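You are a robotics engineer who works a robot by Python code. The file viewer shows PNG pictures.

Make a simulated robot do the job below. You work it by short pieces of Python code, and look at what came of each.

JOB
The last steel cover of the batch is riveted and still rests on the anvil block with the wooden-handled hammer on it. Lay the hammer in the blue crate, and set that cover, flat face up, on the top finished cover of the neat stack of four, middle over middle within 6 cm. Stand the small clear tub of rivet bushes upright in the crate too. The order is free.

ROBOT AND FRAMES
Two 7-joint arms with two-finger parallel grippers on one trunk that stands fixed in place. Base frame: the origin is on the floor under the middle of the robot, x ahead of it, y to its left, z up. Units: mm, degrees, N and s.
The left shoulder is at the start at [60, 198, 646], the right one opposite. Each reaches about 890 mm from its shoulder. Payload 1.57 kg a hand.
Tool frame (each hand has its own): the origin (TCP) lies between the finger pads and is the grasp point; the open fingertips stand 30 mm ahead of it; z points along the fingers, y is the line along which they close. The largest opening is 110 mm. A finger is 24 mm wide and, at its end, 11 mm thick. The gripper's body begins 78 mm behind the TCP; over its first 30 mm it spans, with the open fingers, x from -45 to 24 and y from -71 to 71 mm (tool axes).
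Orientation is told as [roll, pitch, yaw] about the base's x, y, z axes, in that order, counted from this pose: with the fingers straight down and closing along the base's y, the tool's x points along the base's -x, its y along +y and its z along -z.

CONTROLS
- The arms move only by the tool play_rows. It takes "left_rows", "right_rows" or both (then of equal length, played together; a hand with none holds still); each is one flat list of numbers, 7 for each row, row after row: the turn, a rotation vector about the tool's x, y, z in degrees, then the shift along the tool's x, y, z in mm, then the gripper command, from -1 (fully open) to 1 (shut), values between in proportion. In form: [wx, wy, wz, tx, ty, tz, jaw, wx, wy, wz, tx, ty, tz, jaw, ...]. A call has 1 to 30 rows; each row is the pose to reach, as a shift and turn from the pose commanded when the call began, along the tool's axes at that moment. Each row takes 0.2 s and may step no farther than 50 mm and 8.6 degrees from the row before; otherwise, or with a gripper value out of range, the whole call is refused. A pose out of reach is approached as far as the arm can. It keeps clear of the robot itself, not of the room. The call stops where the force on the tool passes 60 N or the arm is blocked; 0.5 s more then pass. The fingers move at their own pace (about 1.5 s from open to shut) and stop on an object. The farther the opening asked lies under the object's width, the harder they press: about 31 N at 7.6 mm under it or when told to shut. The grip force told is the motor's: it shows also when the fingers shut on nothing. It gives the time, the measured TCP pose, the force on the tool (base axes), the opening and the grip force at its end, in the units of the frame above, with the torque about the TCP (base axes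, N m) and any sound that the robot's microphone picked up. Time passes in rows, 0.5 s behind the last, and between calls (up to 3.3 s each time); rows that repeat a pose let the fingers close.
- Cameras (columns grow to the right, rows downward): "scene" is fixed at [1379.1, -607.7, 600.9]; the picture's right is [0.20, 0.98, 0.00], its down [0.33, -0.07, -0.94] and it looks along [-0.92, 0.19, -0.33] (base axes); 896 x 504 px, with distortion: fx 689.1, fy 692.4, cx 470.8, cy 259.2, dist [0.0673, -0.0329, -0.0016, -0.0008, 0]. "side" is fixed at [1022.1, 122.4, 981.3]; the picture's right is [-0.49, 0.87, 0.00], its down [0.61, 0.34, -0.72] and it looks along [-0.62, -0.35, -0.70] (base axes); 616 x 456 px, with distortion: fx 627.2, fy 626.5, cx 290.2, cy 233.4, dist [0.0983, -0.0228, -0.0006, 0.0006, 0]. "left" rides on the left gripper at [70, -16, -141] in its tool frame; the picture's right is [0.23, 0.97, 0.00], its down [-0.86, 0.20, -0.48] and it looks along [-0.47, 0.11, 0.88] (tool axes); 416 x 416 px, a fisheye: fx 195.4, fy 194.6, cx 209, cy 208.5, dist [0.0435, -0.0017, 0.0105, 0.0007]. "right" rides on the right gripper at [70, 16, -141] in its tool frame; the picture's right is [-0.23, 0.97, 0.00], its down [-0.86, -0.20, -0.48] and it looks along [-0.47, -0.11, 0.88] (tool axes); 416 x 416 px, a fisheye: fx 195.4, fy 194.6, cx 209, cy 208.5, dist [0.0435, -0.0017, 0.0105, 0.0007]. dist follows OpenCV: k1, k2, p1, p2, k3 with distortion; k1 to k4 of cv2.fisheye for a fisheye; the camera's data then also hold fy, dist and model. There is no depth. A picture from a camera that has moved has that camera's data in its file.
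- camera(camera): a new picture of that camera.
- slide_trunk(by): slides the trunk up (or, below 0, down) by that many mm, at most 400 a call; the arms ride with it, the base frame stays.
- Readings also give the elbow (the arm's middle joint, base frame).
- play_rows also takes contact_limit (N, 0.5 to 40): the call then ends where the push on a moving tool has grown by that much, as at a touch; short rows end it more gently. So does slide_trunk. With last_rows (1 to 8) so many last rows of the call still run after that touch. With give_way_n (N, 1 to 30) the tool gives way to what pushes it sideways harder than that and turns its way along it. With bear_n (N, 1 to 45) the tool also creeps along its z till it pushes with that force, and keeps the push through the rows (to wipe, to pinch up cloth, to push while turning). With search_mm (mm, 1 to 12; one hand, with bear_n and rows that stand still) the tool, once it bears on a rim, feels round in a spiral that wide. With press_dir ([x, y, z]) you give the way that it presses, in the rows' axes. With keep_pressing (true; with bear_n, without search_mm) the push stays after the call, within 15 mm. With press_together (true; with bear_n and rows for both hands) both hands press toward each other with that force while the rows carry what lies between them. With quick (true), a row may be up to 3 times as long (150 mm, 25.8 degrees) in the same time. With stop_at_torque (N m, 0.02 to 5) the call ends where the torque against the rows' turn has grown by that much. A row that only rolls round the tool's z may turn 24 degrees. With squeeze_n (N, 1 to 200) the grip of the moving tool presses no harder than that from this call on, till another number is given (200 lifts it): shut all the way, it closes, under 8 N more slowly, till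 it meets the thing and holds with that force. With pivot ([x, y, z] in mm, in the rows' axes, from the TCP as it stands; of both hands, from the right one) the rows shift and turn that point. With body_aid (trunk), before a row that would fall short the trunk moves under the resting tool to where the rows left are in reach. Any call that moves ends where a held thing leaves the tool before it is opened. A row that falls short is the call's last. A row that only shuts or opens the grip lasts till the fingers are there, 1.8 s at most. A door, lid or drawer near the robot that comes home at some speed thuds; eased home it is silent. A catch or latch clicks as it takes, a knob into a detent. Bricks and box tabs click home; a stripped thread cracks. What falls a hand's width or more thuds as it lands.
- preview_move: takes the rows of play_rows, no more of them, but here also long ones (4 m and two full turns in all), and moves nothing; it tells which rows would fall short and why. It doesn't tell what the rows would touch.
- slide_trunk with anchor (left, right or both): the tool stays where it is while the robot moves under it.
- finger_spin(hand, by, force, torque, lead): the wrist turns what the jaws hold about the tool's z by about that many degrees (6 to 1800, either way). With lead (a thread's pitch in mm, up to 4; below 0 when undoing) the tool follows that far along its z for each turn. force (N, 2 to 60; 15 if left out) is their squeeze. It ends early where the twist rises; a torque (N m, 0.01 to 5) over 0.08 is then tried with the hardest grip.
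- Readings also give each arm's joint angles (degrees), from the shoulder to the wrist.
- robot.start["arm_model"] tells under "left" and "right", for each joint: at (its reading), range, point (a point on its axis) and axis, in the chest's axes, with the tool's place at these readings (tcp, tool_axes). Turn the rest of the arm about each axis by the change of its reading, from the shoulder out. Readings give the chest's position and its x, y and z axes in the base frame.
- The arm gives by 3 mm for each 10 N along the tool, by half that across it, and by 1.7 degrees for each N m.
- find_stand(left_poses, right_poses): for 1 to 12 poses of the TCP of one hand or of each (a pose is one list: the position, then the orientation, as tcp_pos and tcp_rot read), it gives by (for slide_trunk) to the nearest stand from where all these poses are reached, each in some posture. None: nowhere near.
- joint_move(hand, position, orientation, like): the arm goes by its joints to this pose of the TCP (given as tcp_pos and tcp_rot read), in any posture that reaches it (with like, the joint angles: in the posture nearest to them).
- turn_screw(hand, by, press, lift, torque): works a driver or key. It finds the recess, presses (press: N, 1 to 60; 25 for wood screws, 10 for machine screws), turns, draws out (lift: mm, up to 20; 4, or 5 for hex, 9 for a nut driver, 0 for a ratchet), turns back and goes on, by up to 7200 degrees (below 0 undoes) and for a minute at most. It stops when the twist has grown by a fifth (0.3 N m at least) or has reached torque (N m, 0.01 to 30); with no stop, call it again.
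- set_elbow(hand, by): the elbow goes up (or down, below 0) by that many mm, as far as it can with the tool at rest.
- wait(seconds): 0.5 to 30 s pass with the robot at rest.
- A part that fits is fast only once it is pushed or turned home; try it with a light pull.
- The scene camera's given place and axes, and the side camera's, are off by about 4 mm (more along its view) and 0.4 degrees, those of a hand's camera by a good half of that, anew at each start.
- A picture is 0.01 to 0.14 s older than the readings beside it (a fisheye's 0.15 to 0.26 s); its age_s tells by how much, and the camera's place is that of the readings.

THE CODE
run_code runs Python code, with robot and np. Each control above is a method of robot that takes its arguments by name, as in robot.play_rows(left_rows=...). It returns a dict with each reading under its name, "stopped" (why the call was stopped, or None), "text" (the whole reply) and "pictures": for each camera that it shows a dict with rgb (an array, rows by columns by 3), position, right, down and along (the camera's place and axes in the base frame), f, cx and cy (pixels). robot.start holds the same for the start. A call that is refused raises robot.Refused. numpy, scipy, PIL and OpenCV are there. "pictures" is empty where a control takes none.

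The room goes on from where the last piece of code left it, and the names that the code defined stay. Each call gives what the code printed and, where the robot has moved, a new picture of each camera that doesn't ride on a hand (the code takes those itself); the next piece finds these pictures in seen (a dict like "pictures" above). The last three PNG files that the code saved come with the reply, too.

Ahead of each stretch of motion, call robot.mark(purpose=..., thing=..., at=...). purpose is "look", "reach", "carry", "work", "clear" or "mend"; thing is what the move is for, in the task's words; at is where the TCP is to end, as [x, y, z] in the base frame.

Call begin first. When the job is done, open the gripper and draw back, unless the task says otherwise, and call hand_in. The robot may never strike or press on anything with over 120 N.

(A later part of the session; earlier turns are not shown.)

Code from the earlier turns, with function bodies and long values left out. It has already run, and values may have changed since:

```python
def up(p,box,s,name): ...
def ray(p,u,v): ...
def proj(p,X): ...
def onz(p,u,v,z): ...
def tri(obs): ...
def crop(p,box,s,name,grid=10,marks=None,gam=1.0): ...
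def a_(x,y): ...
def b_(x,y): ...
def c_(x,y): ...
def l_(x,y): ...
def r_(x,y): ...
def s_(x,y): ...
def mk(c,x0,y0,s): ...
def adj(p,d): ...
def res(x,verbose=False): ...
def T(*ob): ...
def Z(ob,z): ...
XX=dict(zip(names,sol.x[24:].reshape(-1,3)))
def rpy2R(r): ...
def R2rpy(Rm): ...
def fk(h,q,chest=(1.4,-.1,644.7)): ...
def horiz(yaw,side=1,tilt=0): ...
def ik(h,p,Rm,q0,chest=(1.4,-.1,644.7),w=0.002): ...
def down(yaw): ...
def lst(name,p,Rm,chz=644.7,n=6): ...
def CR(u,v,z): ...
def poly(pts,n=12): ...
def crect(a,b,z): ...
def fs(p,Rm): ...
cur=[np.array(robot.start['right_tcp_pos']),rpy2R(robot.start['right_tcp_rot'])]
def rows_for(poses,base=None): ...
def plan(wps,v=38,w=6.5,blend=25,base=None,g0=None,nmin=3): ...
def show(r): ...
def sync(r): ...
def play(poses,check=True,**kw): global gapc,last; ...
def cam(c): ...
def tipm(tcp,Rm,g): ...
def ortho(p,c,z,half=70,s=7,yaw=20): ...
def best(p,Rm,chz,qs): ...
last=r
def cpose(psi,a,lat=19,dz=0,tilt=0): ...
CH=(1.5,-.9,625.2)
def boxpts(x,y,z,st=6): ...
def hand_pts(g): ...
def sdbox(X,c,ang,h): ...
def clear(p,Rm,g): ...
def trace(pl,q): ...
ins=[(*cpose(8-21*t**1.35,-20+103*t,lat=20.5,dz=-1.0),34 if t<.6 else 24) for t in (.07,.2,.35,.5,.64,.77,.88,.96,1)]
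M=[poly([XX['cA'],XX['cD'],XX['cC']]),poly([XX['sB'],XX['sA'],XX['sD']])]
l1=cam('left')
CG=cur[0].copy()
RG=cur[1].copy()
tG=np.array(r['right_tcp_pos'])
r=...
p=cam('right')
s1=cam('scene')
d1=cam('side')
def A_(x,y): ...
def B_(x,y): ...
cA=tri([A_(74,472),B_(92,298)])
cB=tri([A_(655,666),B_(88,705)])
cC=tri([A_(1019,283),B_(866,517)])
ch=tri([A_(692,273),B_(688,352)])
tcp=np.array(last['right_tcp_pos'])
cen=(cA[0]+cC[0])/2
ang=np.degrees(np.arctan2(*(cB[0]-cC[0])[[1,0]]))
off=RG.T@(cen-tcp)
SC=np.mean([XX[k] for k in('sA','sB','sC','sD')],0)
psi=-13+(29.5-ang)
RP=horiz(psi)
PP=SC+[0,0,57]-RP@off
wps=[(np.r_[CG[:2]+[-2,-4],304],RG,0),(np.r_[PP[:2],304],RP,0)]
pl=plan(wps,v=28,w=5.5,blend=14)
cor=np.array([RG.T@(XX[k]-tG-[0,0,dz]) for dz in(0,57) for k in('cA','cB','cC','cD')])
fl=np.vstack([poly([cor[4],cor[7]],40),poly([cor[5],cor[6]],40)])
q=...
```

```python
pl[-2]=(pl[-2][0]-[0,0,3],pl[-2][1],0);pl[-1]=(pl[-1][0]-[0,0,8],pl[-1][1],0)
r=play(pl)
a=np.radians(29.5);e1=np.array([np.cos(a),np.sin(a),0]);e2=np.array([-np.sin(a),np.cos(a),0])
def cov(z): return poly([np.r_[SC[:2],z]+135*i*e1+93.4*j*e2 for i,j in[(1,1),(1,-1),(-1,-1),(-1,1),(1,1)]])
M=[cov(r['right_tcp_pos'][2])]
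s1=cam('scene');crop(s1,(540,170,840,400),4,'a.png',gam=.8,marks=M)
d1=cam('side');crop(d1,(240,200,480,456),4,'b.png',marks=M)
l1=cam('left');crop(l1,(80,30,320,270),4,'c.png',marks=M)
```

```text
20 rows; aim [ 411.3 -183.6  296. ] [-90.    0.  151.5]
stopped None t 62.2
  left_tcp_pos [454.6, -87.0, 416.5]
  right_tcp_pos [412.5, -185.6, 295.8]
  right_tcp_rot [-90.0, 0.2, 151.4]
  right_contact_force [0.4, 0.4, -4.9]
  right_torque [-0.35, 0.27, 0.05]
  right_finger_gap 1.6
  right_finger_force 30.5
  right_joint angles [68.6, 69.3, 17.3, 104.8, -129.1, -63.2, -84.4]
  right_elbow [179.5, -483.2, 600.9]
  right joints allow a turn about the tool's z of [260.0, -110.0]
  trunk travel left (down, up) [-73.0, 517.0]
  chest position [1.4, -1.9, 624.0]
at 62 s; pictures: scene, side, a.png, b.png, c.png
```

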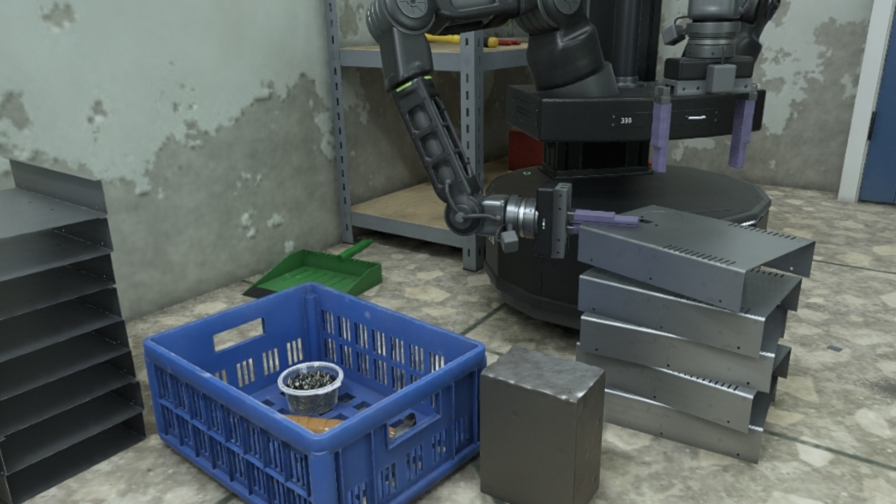

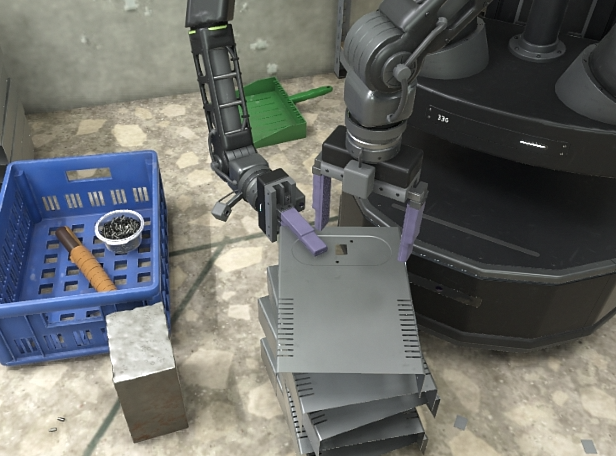

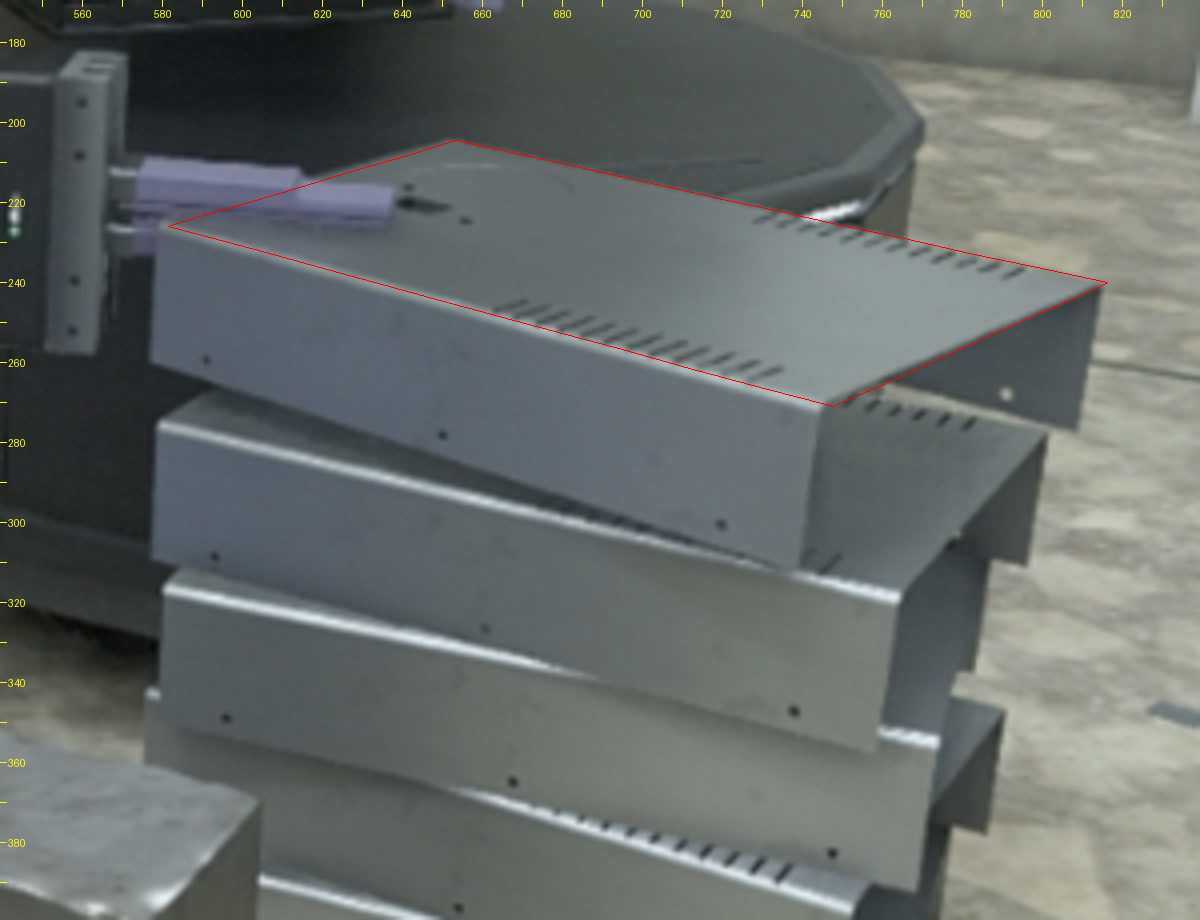

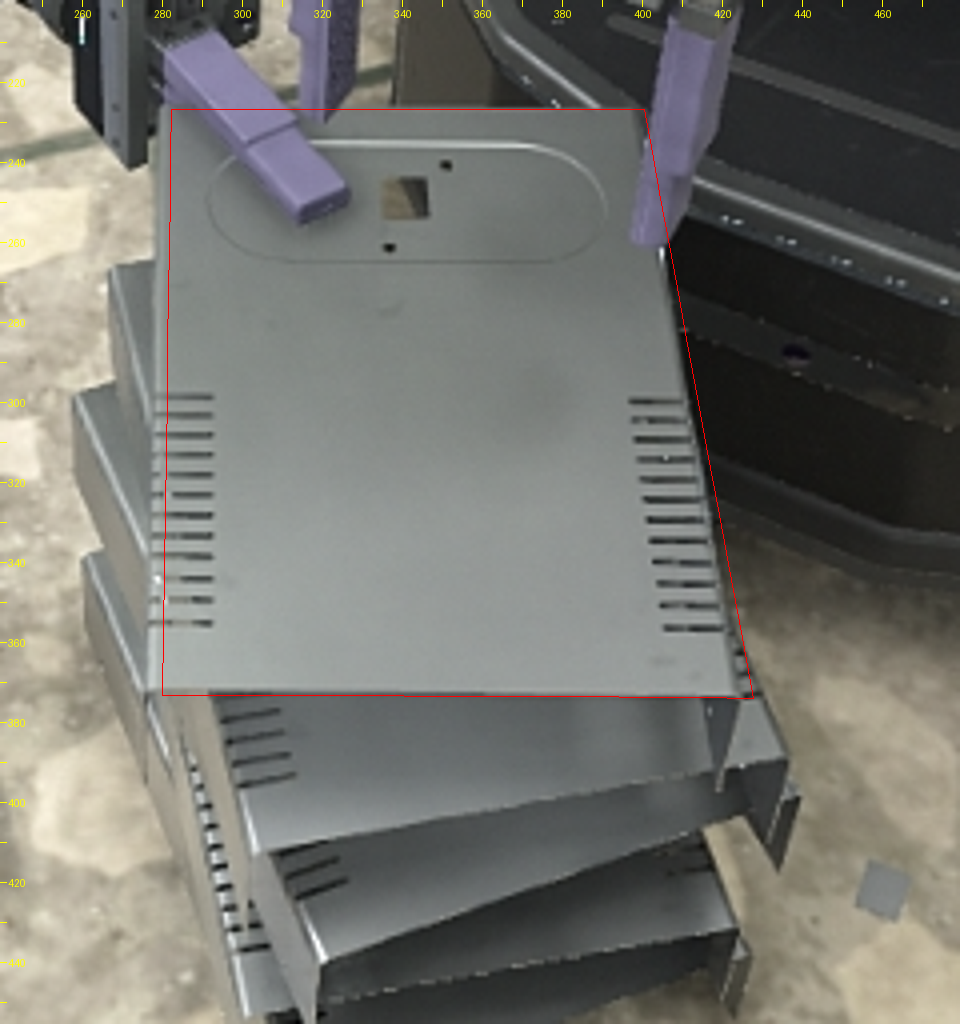

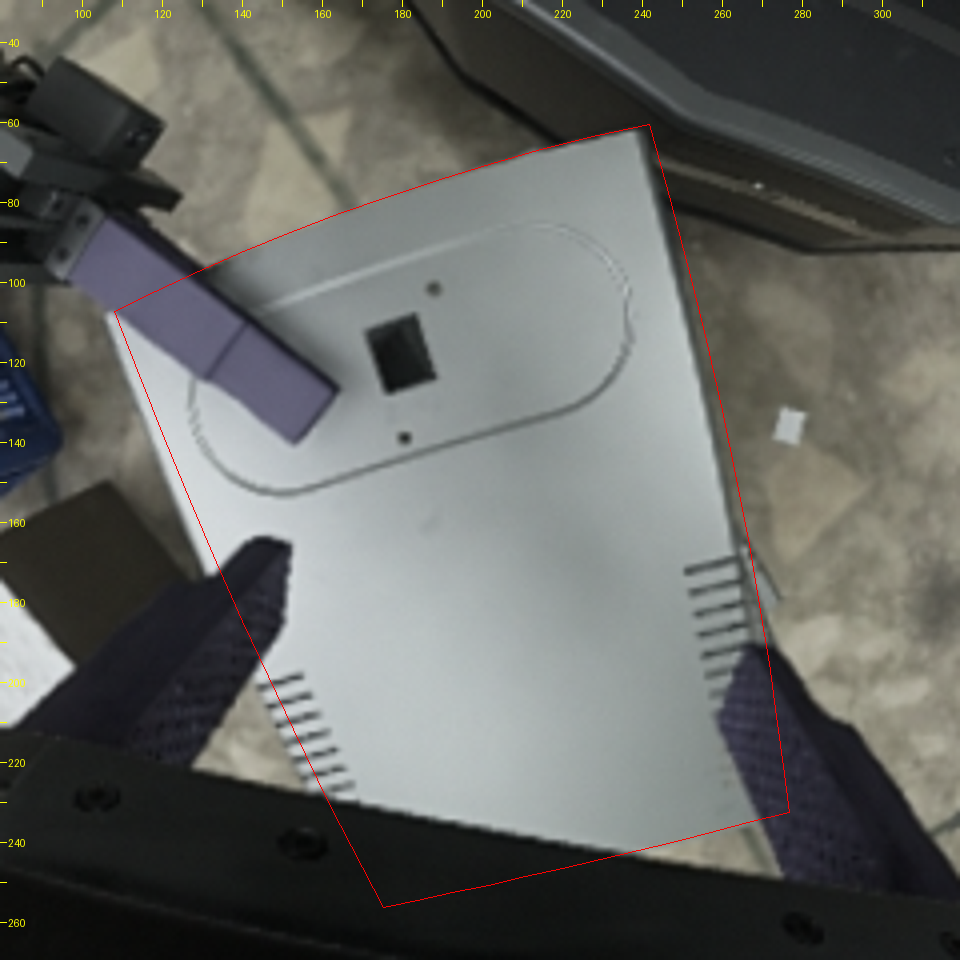

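```python
PQ=np.r_[PP[:2],0]+3.8*e2
r=play([(np.r_[PP[:2],293]+2.5*e2,RP,0)]+[(PQ+[0,0,z],RP,0) for z in (290,287.5,285.5,284,282.5,281.5)],contact_limit=4.5)
s1=cam('scene');crop(s1,(540,170,840,400),4,'a.png',gam=.8,marks=[cov(284.7)])
d1=cam('side');crop(d1,(240,200,480,456),4,'b.png',marks=[cov(284.7)])
```

```text
7 rows; aim [ 409.5 -180.3  281.5] [-90.    0.  151.5]
stopped stopped in row 7 (right hand): the force on the tool changed by as much as was asked; the commanded pose now lies on the row's line, as far along as the tool got t 64.2
  left_tcp_pos [454.6, -86.9, 416.4]
  right_tcp_pos [411.0, -181.0, 283.8]
  right_tcp_rot [-90.1, 0.0, 151.2]
  right_contact_force [-0.6, 0.2, -2.2]
  right_torque [-0.46, 0.22, 0.02]
  right_finger_gap 1.6
  right_finger_force 31.0
  right_joint angles [68.6, 71.6, 16.9, 103.2, -129.5, -63.1, -84.7]
  right_elbow [180.7, -480.2, 591.6]
  right joints allow a turn about the tool's z of [260.0, -110.0]
  trunk travel left (down, up) [-73.0, 517.0]
  chest position [1.3, -1.8, 624.0]
  stopped in row 7 (right hand) the force on the tool changed by as much as was asked; the commanded pose now lies on the row's line, as far along as the tool got
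at 64 s; pictures: scene, side, a.png, b.png
```

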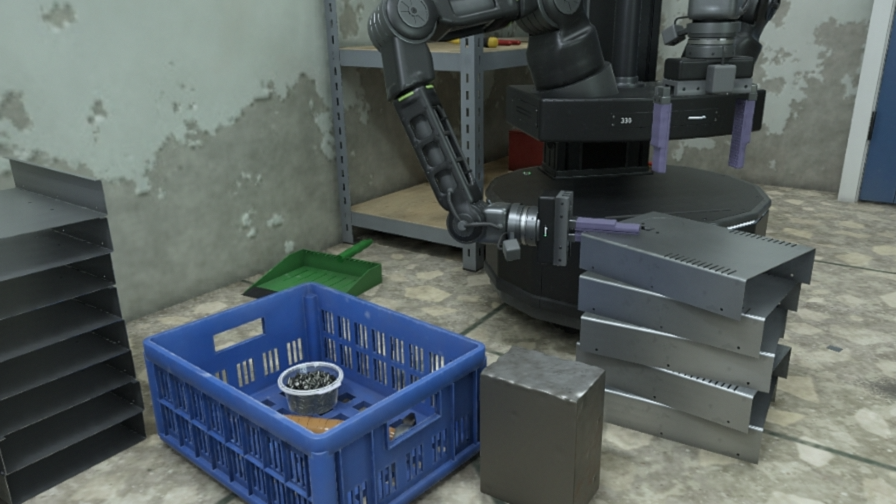

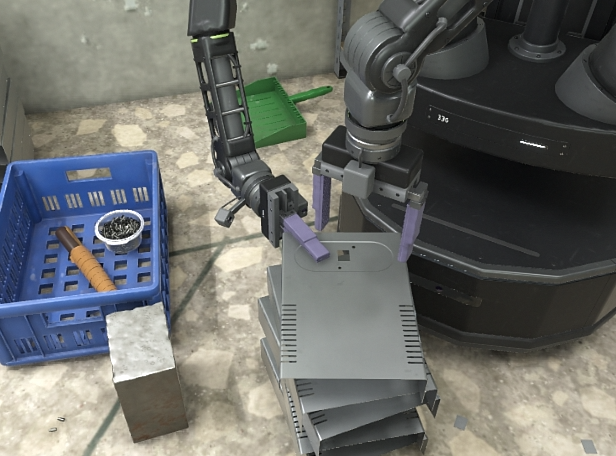

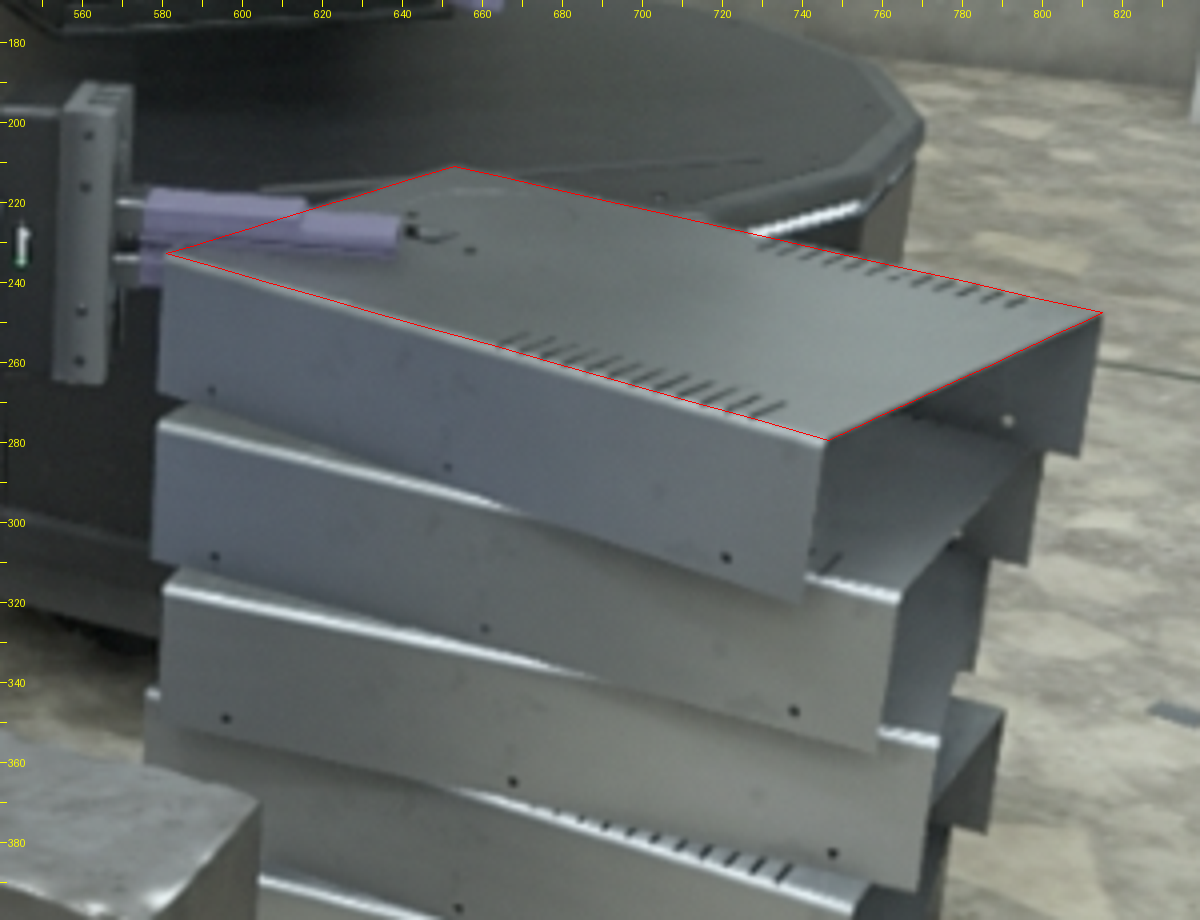

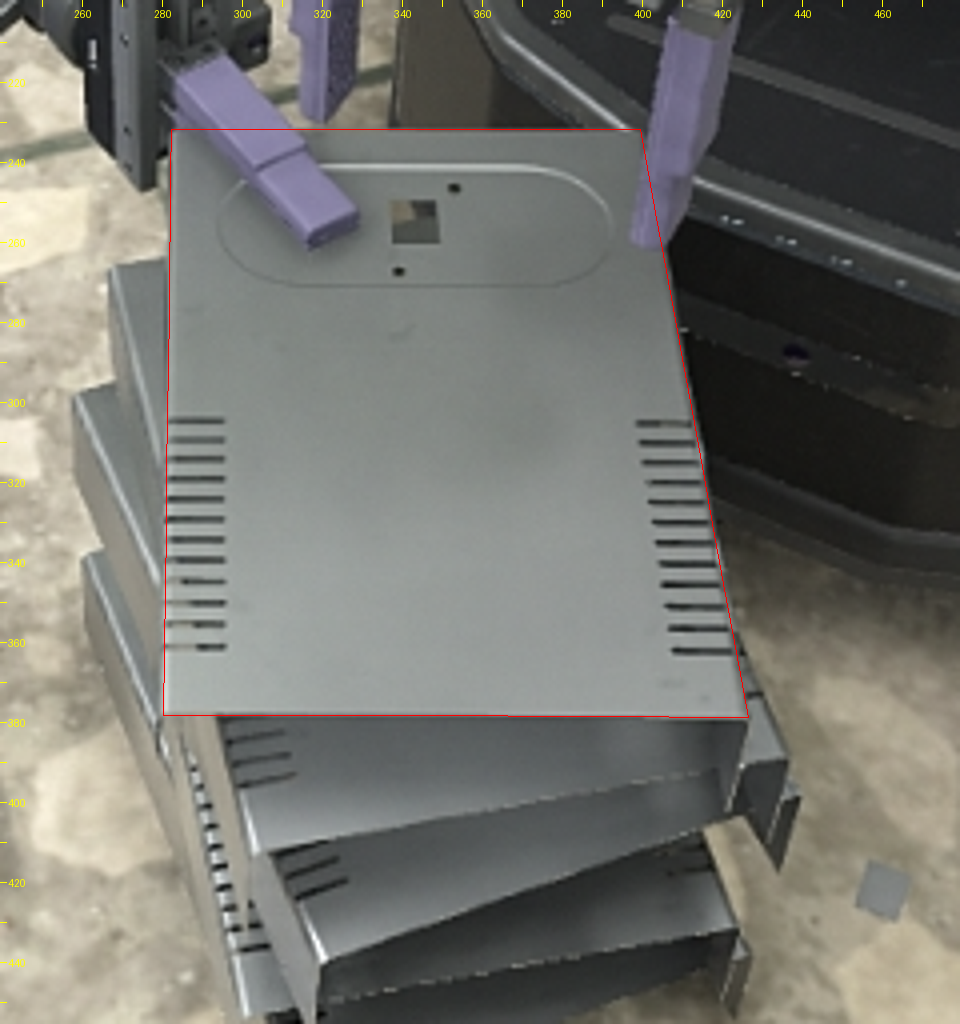

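```python
c0=cur[0].copy();Rc_=cur[1].copy()
end=c0-185*Rc_[:,2]-5*Rc_[:,0]+[0,0,25]
pl=plan([(c0-115*Rc_[:,2]-5*Rc_[:,0],Rc_,30),(end,Rc_,60)],v=30,blend=10,g0=30)
t=robot.preview_move(right_rows=rows_for(pl))['text'];print(t)
assert 'every row' in t
robot.mark(purpose='clear',thing='last steel cover',at=[float(v) for v in end])
r=play([(c0,Rc_,30)])
assert r['right_finger_gap']>25 and np.linalg.norm(r['right_contact_force'])<2
r=play(pl)
s1=cam('scene');crop(s1,(540,170,840,480),3,'a.png',gam=.8,marks=[cov(284.7)])
d1=cam('side');crop(d1,(0,130,480,456),3,'b.png',marks=[cov(284.7),crect(188,138,170)])
l1=cam('left');crop(l1,(0,0,320,270),4,'c.png',marks=[cov(284.7)])
```

```text
every row is in reach
1 rows; aim [ 411.  -181.   283.8] [-90.1   0.  151.2]
stopped None t 65.0
  left_tcp_pos [454.6, -87.0, 416.5]
  right_tcp_pos [409.2, -181.4, 284.3]
  right_tcp_rot [-90.1, -0.1, 151.2]
  right_contact_force [0.8, -0.1, 0.3]
  right_mean force [0.01, -0.12, -0.44]
  right_torque [-0.01, 0.0, 0.0]
  right_finger_gap 29.9
  right_finger_force 0.0
  right_joint angles [68.6, 71.6, 16.8, 103.3, -129.5, -63.1, -84.7]
  right_elbow [180.7, -480.2, 591.6]
  right joints allow a turn about the tool's z of [260.0, -110.0]
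  trunk travel left (down, up) [-73.0, 517.0]
  chest position [1.3, -1.8, 624.0]
9 rows; aim [ 317.5 -340.7  308.5] [-90.1   0.  151.2]
stopped None t 67.3
  left_tcp_pos [454.6, -86.9, 416.4]
  right_tcp_pos [317.7, -341.9, 308.6]
  right_tcp_rot [-90.0, -0.2, 151.4]
  right_contact_force [-0.3, 0.2, 1.7]
  right_torque [0.01, -0.01, 0.03]
  right_finger_gap 59.4
  right_finger_force 0.1
  right_joint angles [91.4, 65.3, 24.1, 93.0, -152.9, -80.5, -68.2]
  right_elbow [67.1, -508.5, 616.5]
  right joints allow a turn about the tool's z of [240.0, -110.0]
  trunk travel left (down, up) [-73.0, 517.0]
  chest position [1.1, -0.0, 623.2]
at 67 s; pictures: scene, side, a.png, b.png, c.png
```

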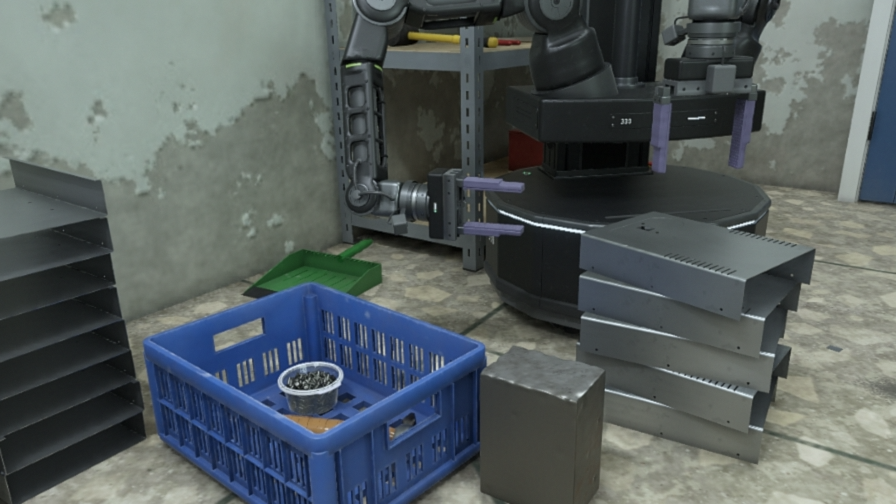

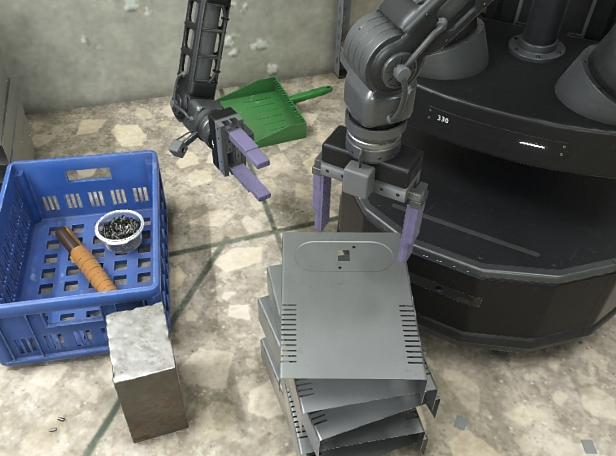

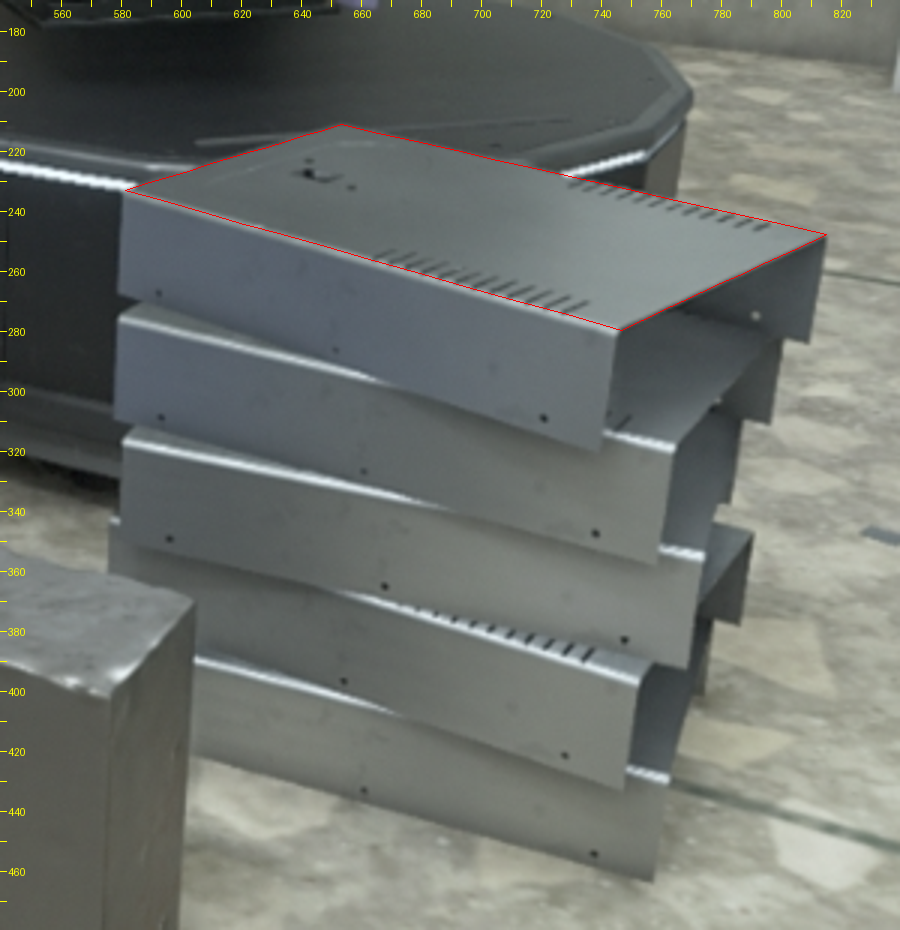

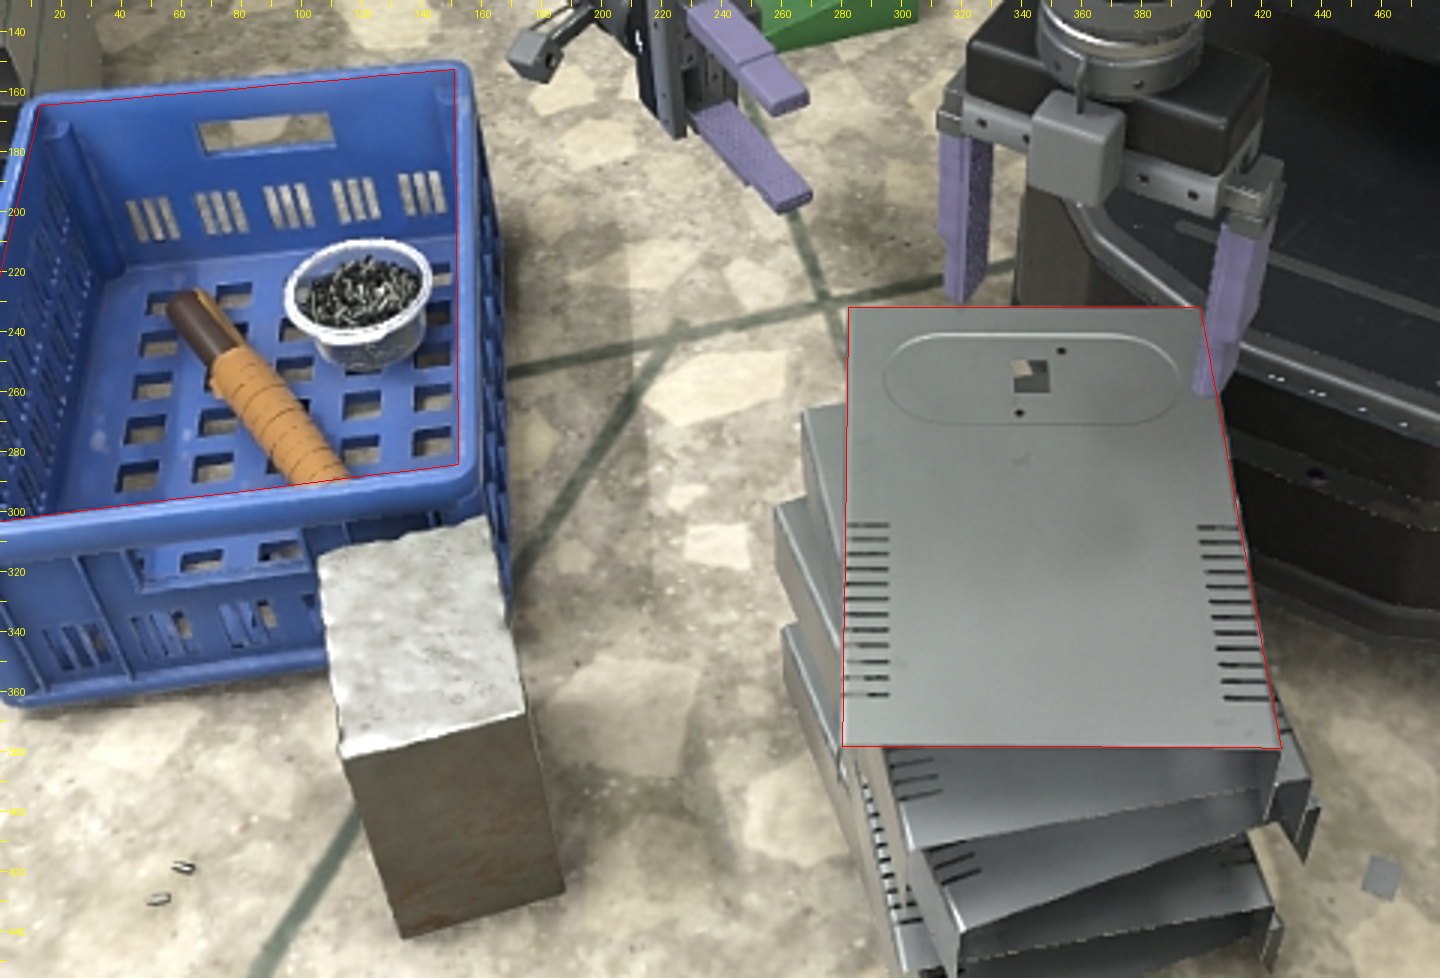

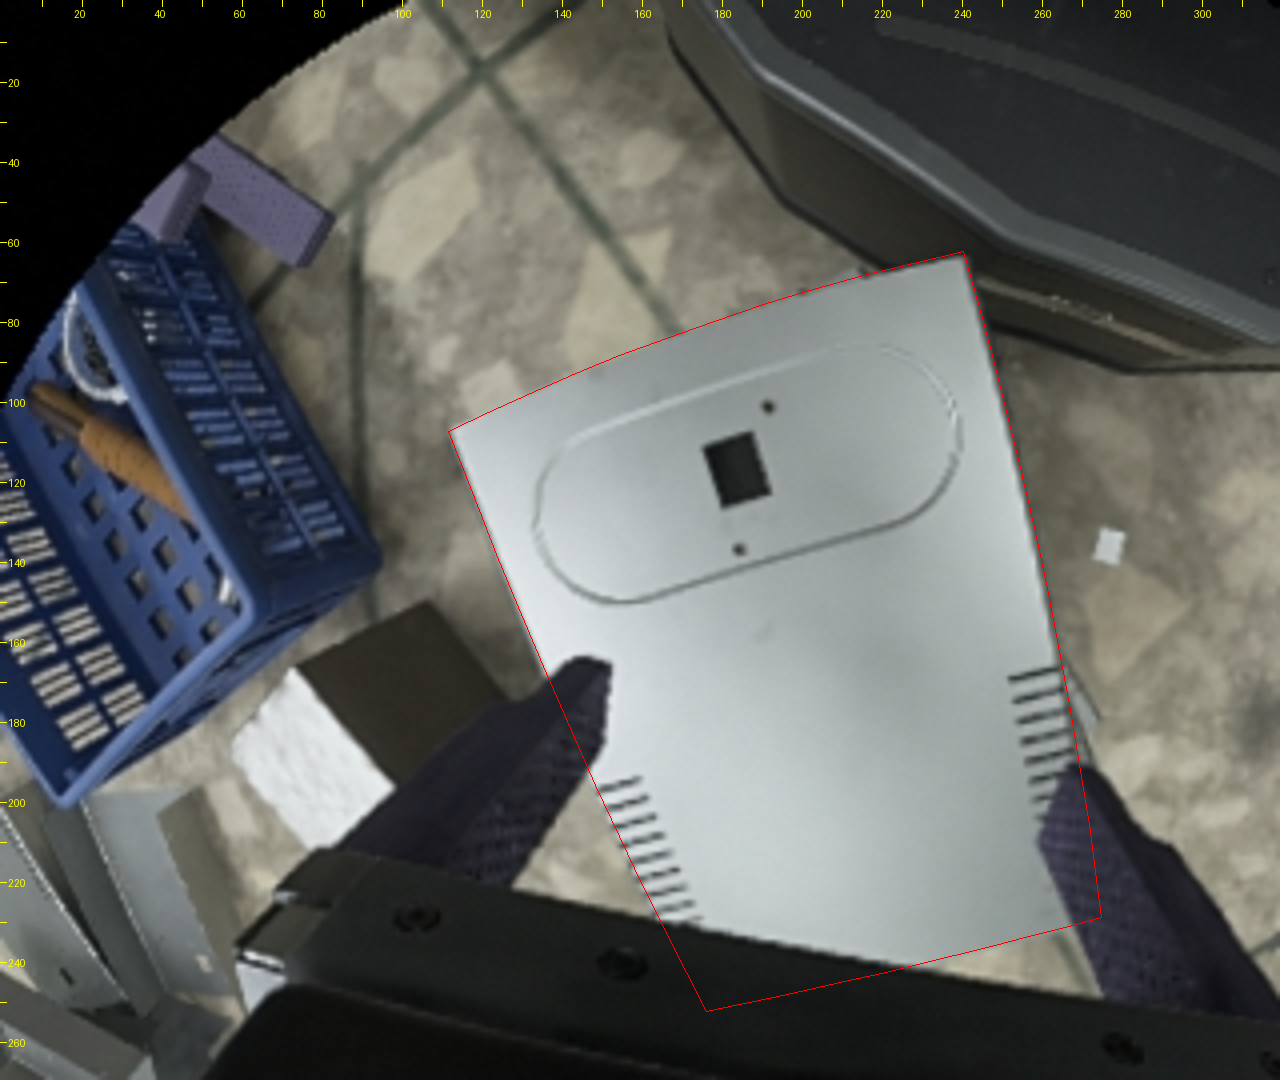

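Request:
hand_in()

```text
Handed in.
```

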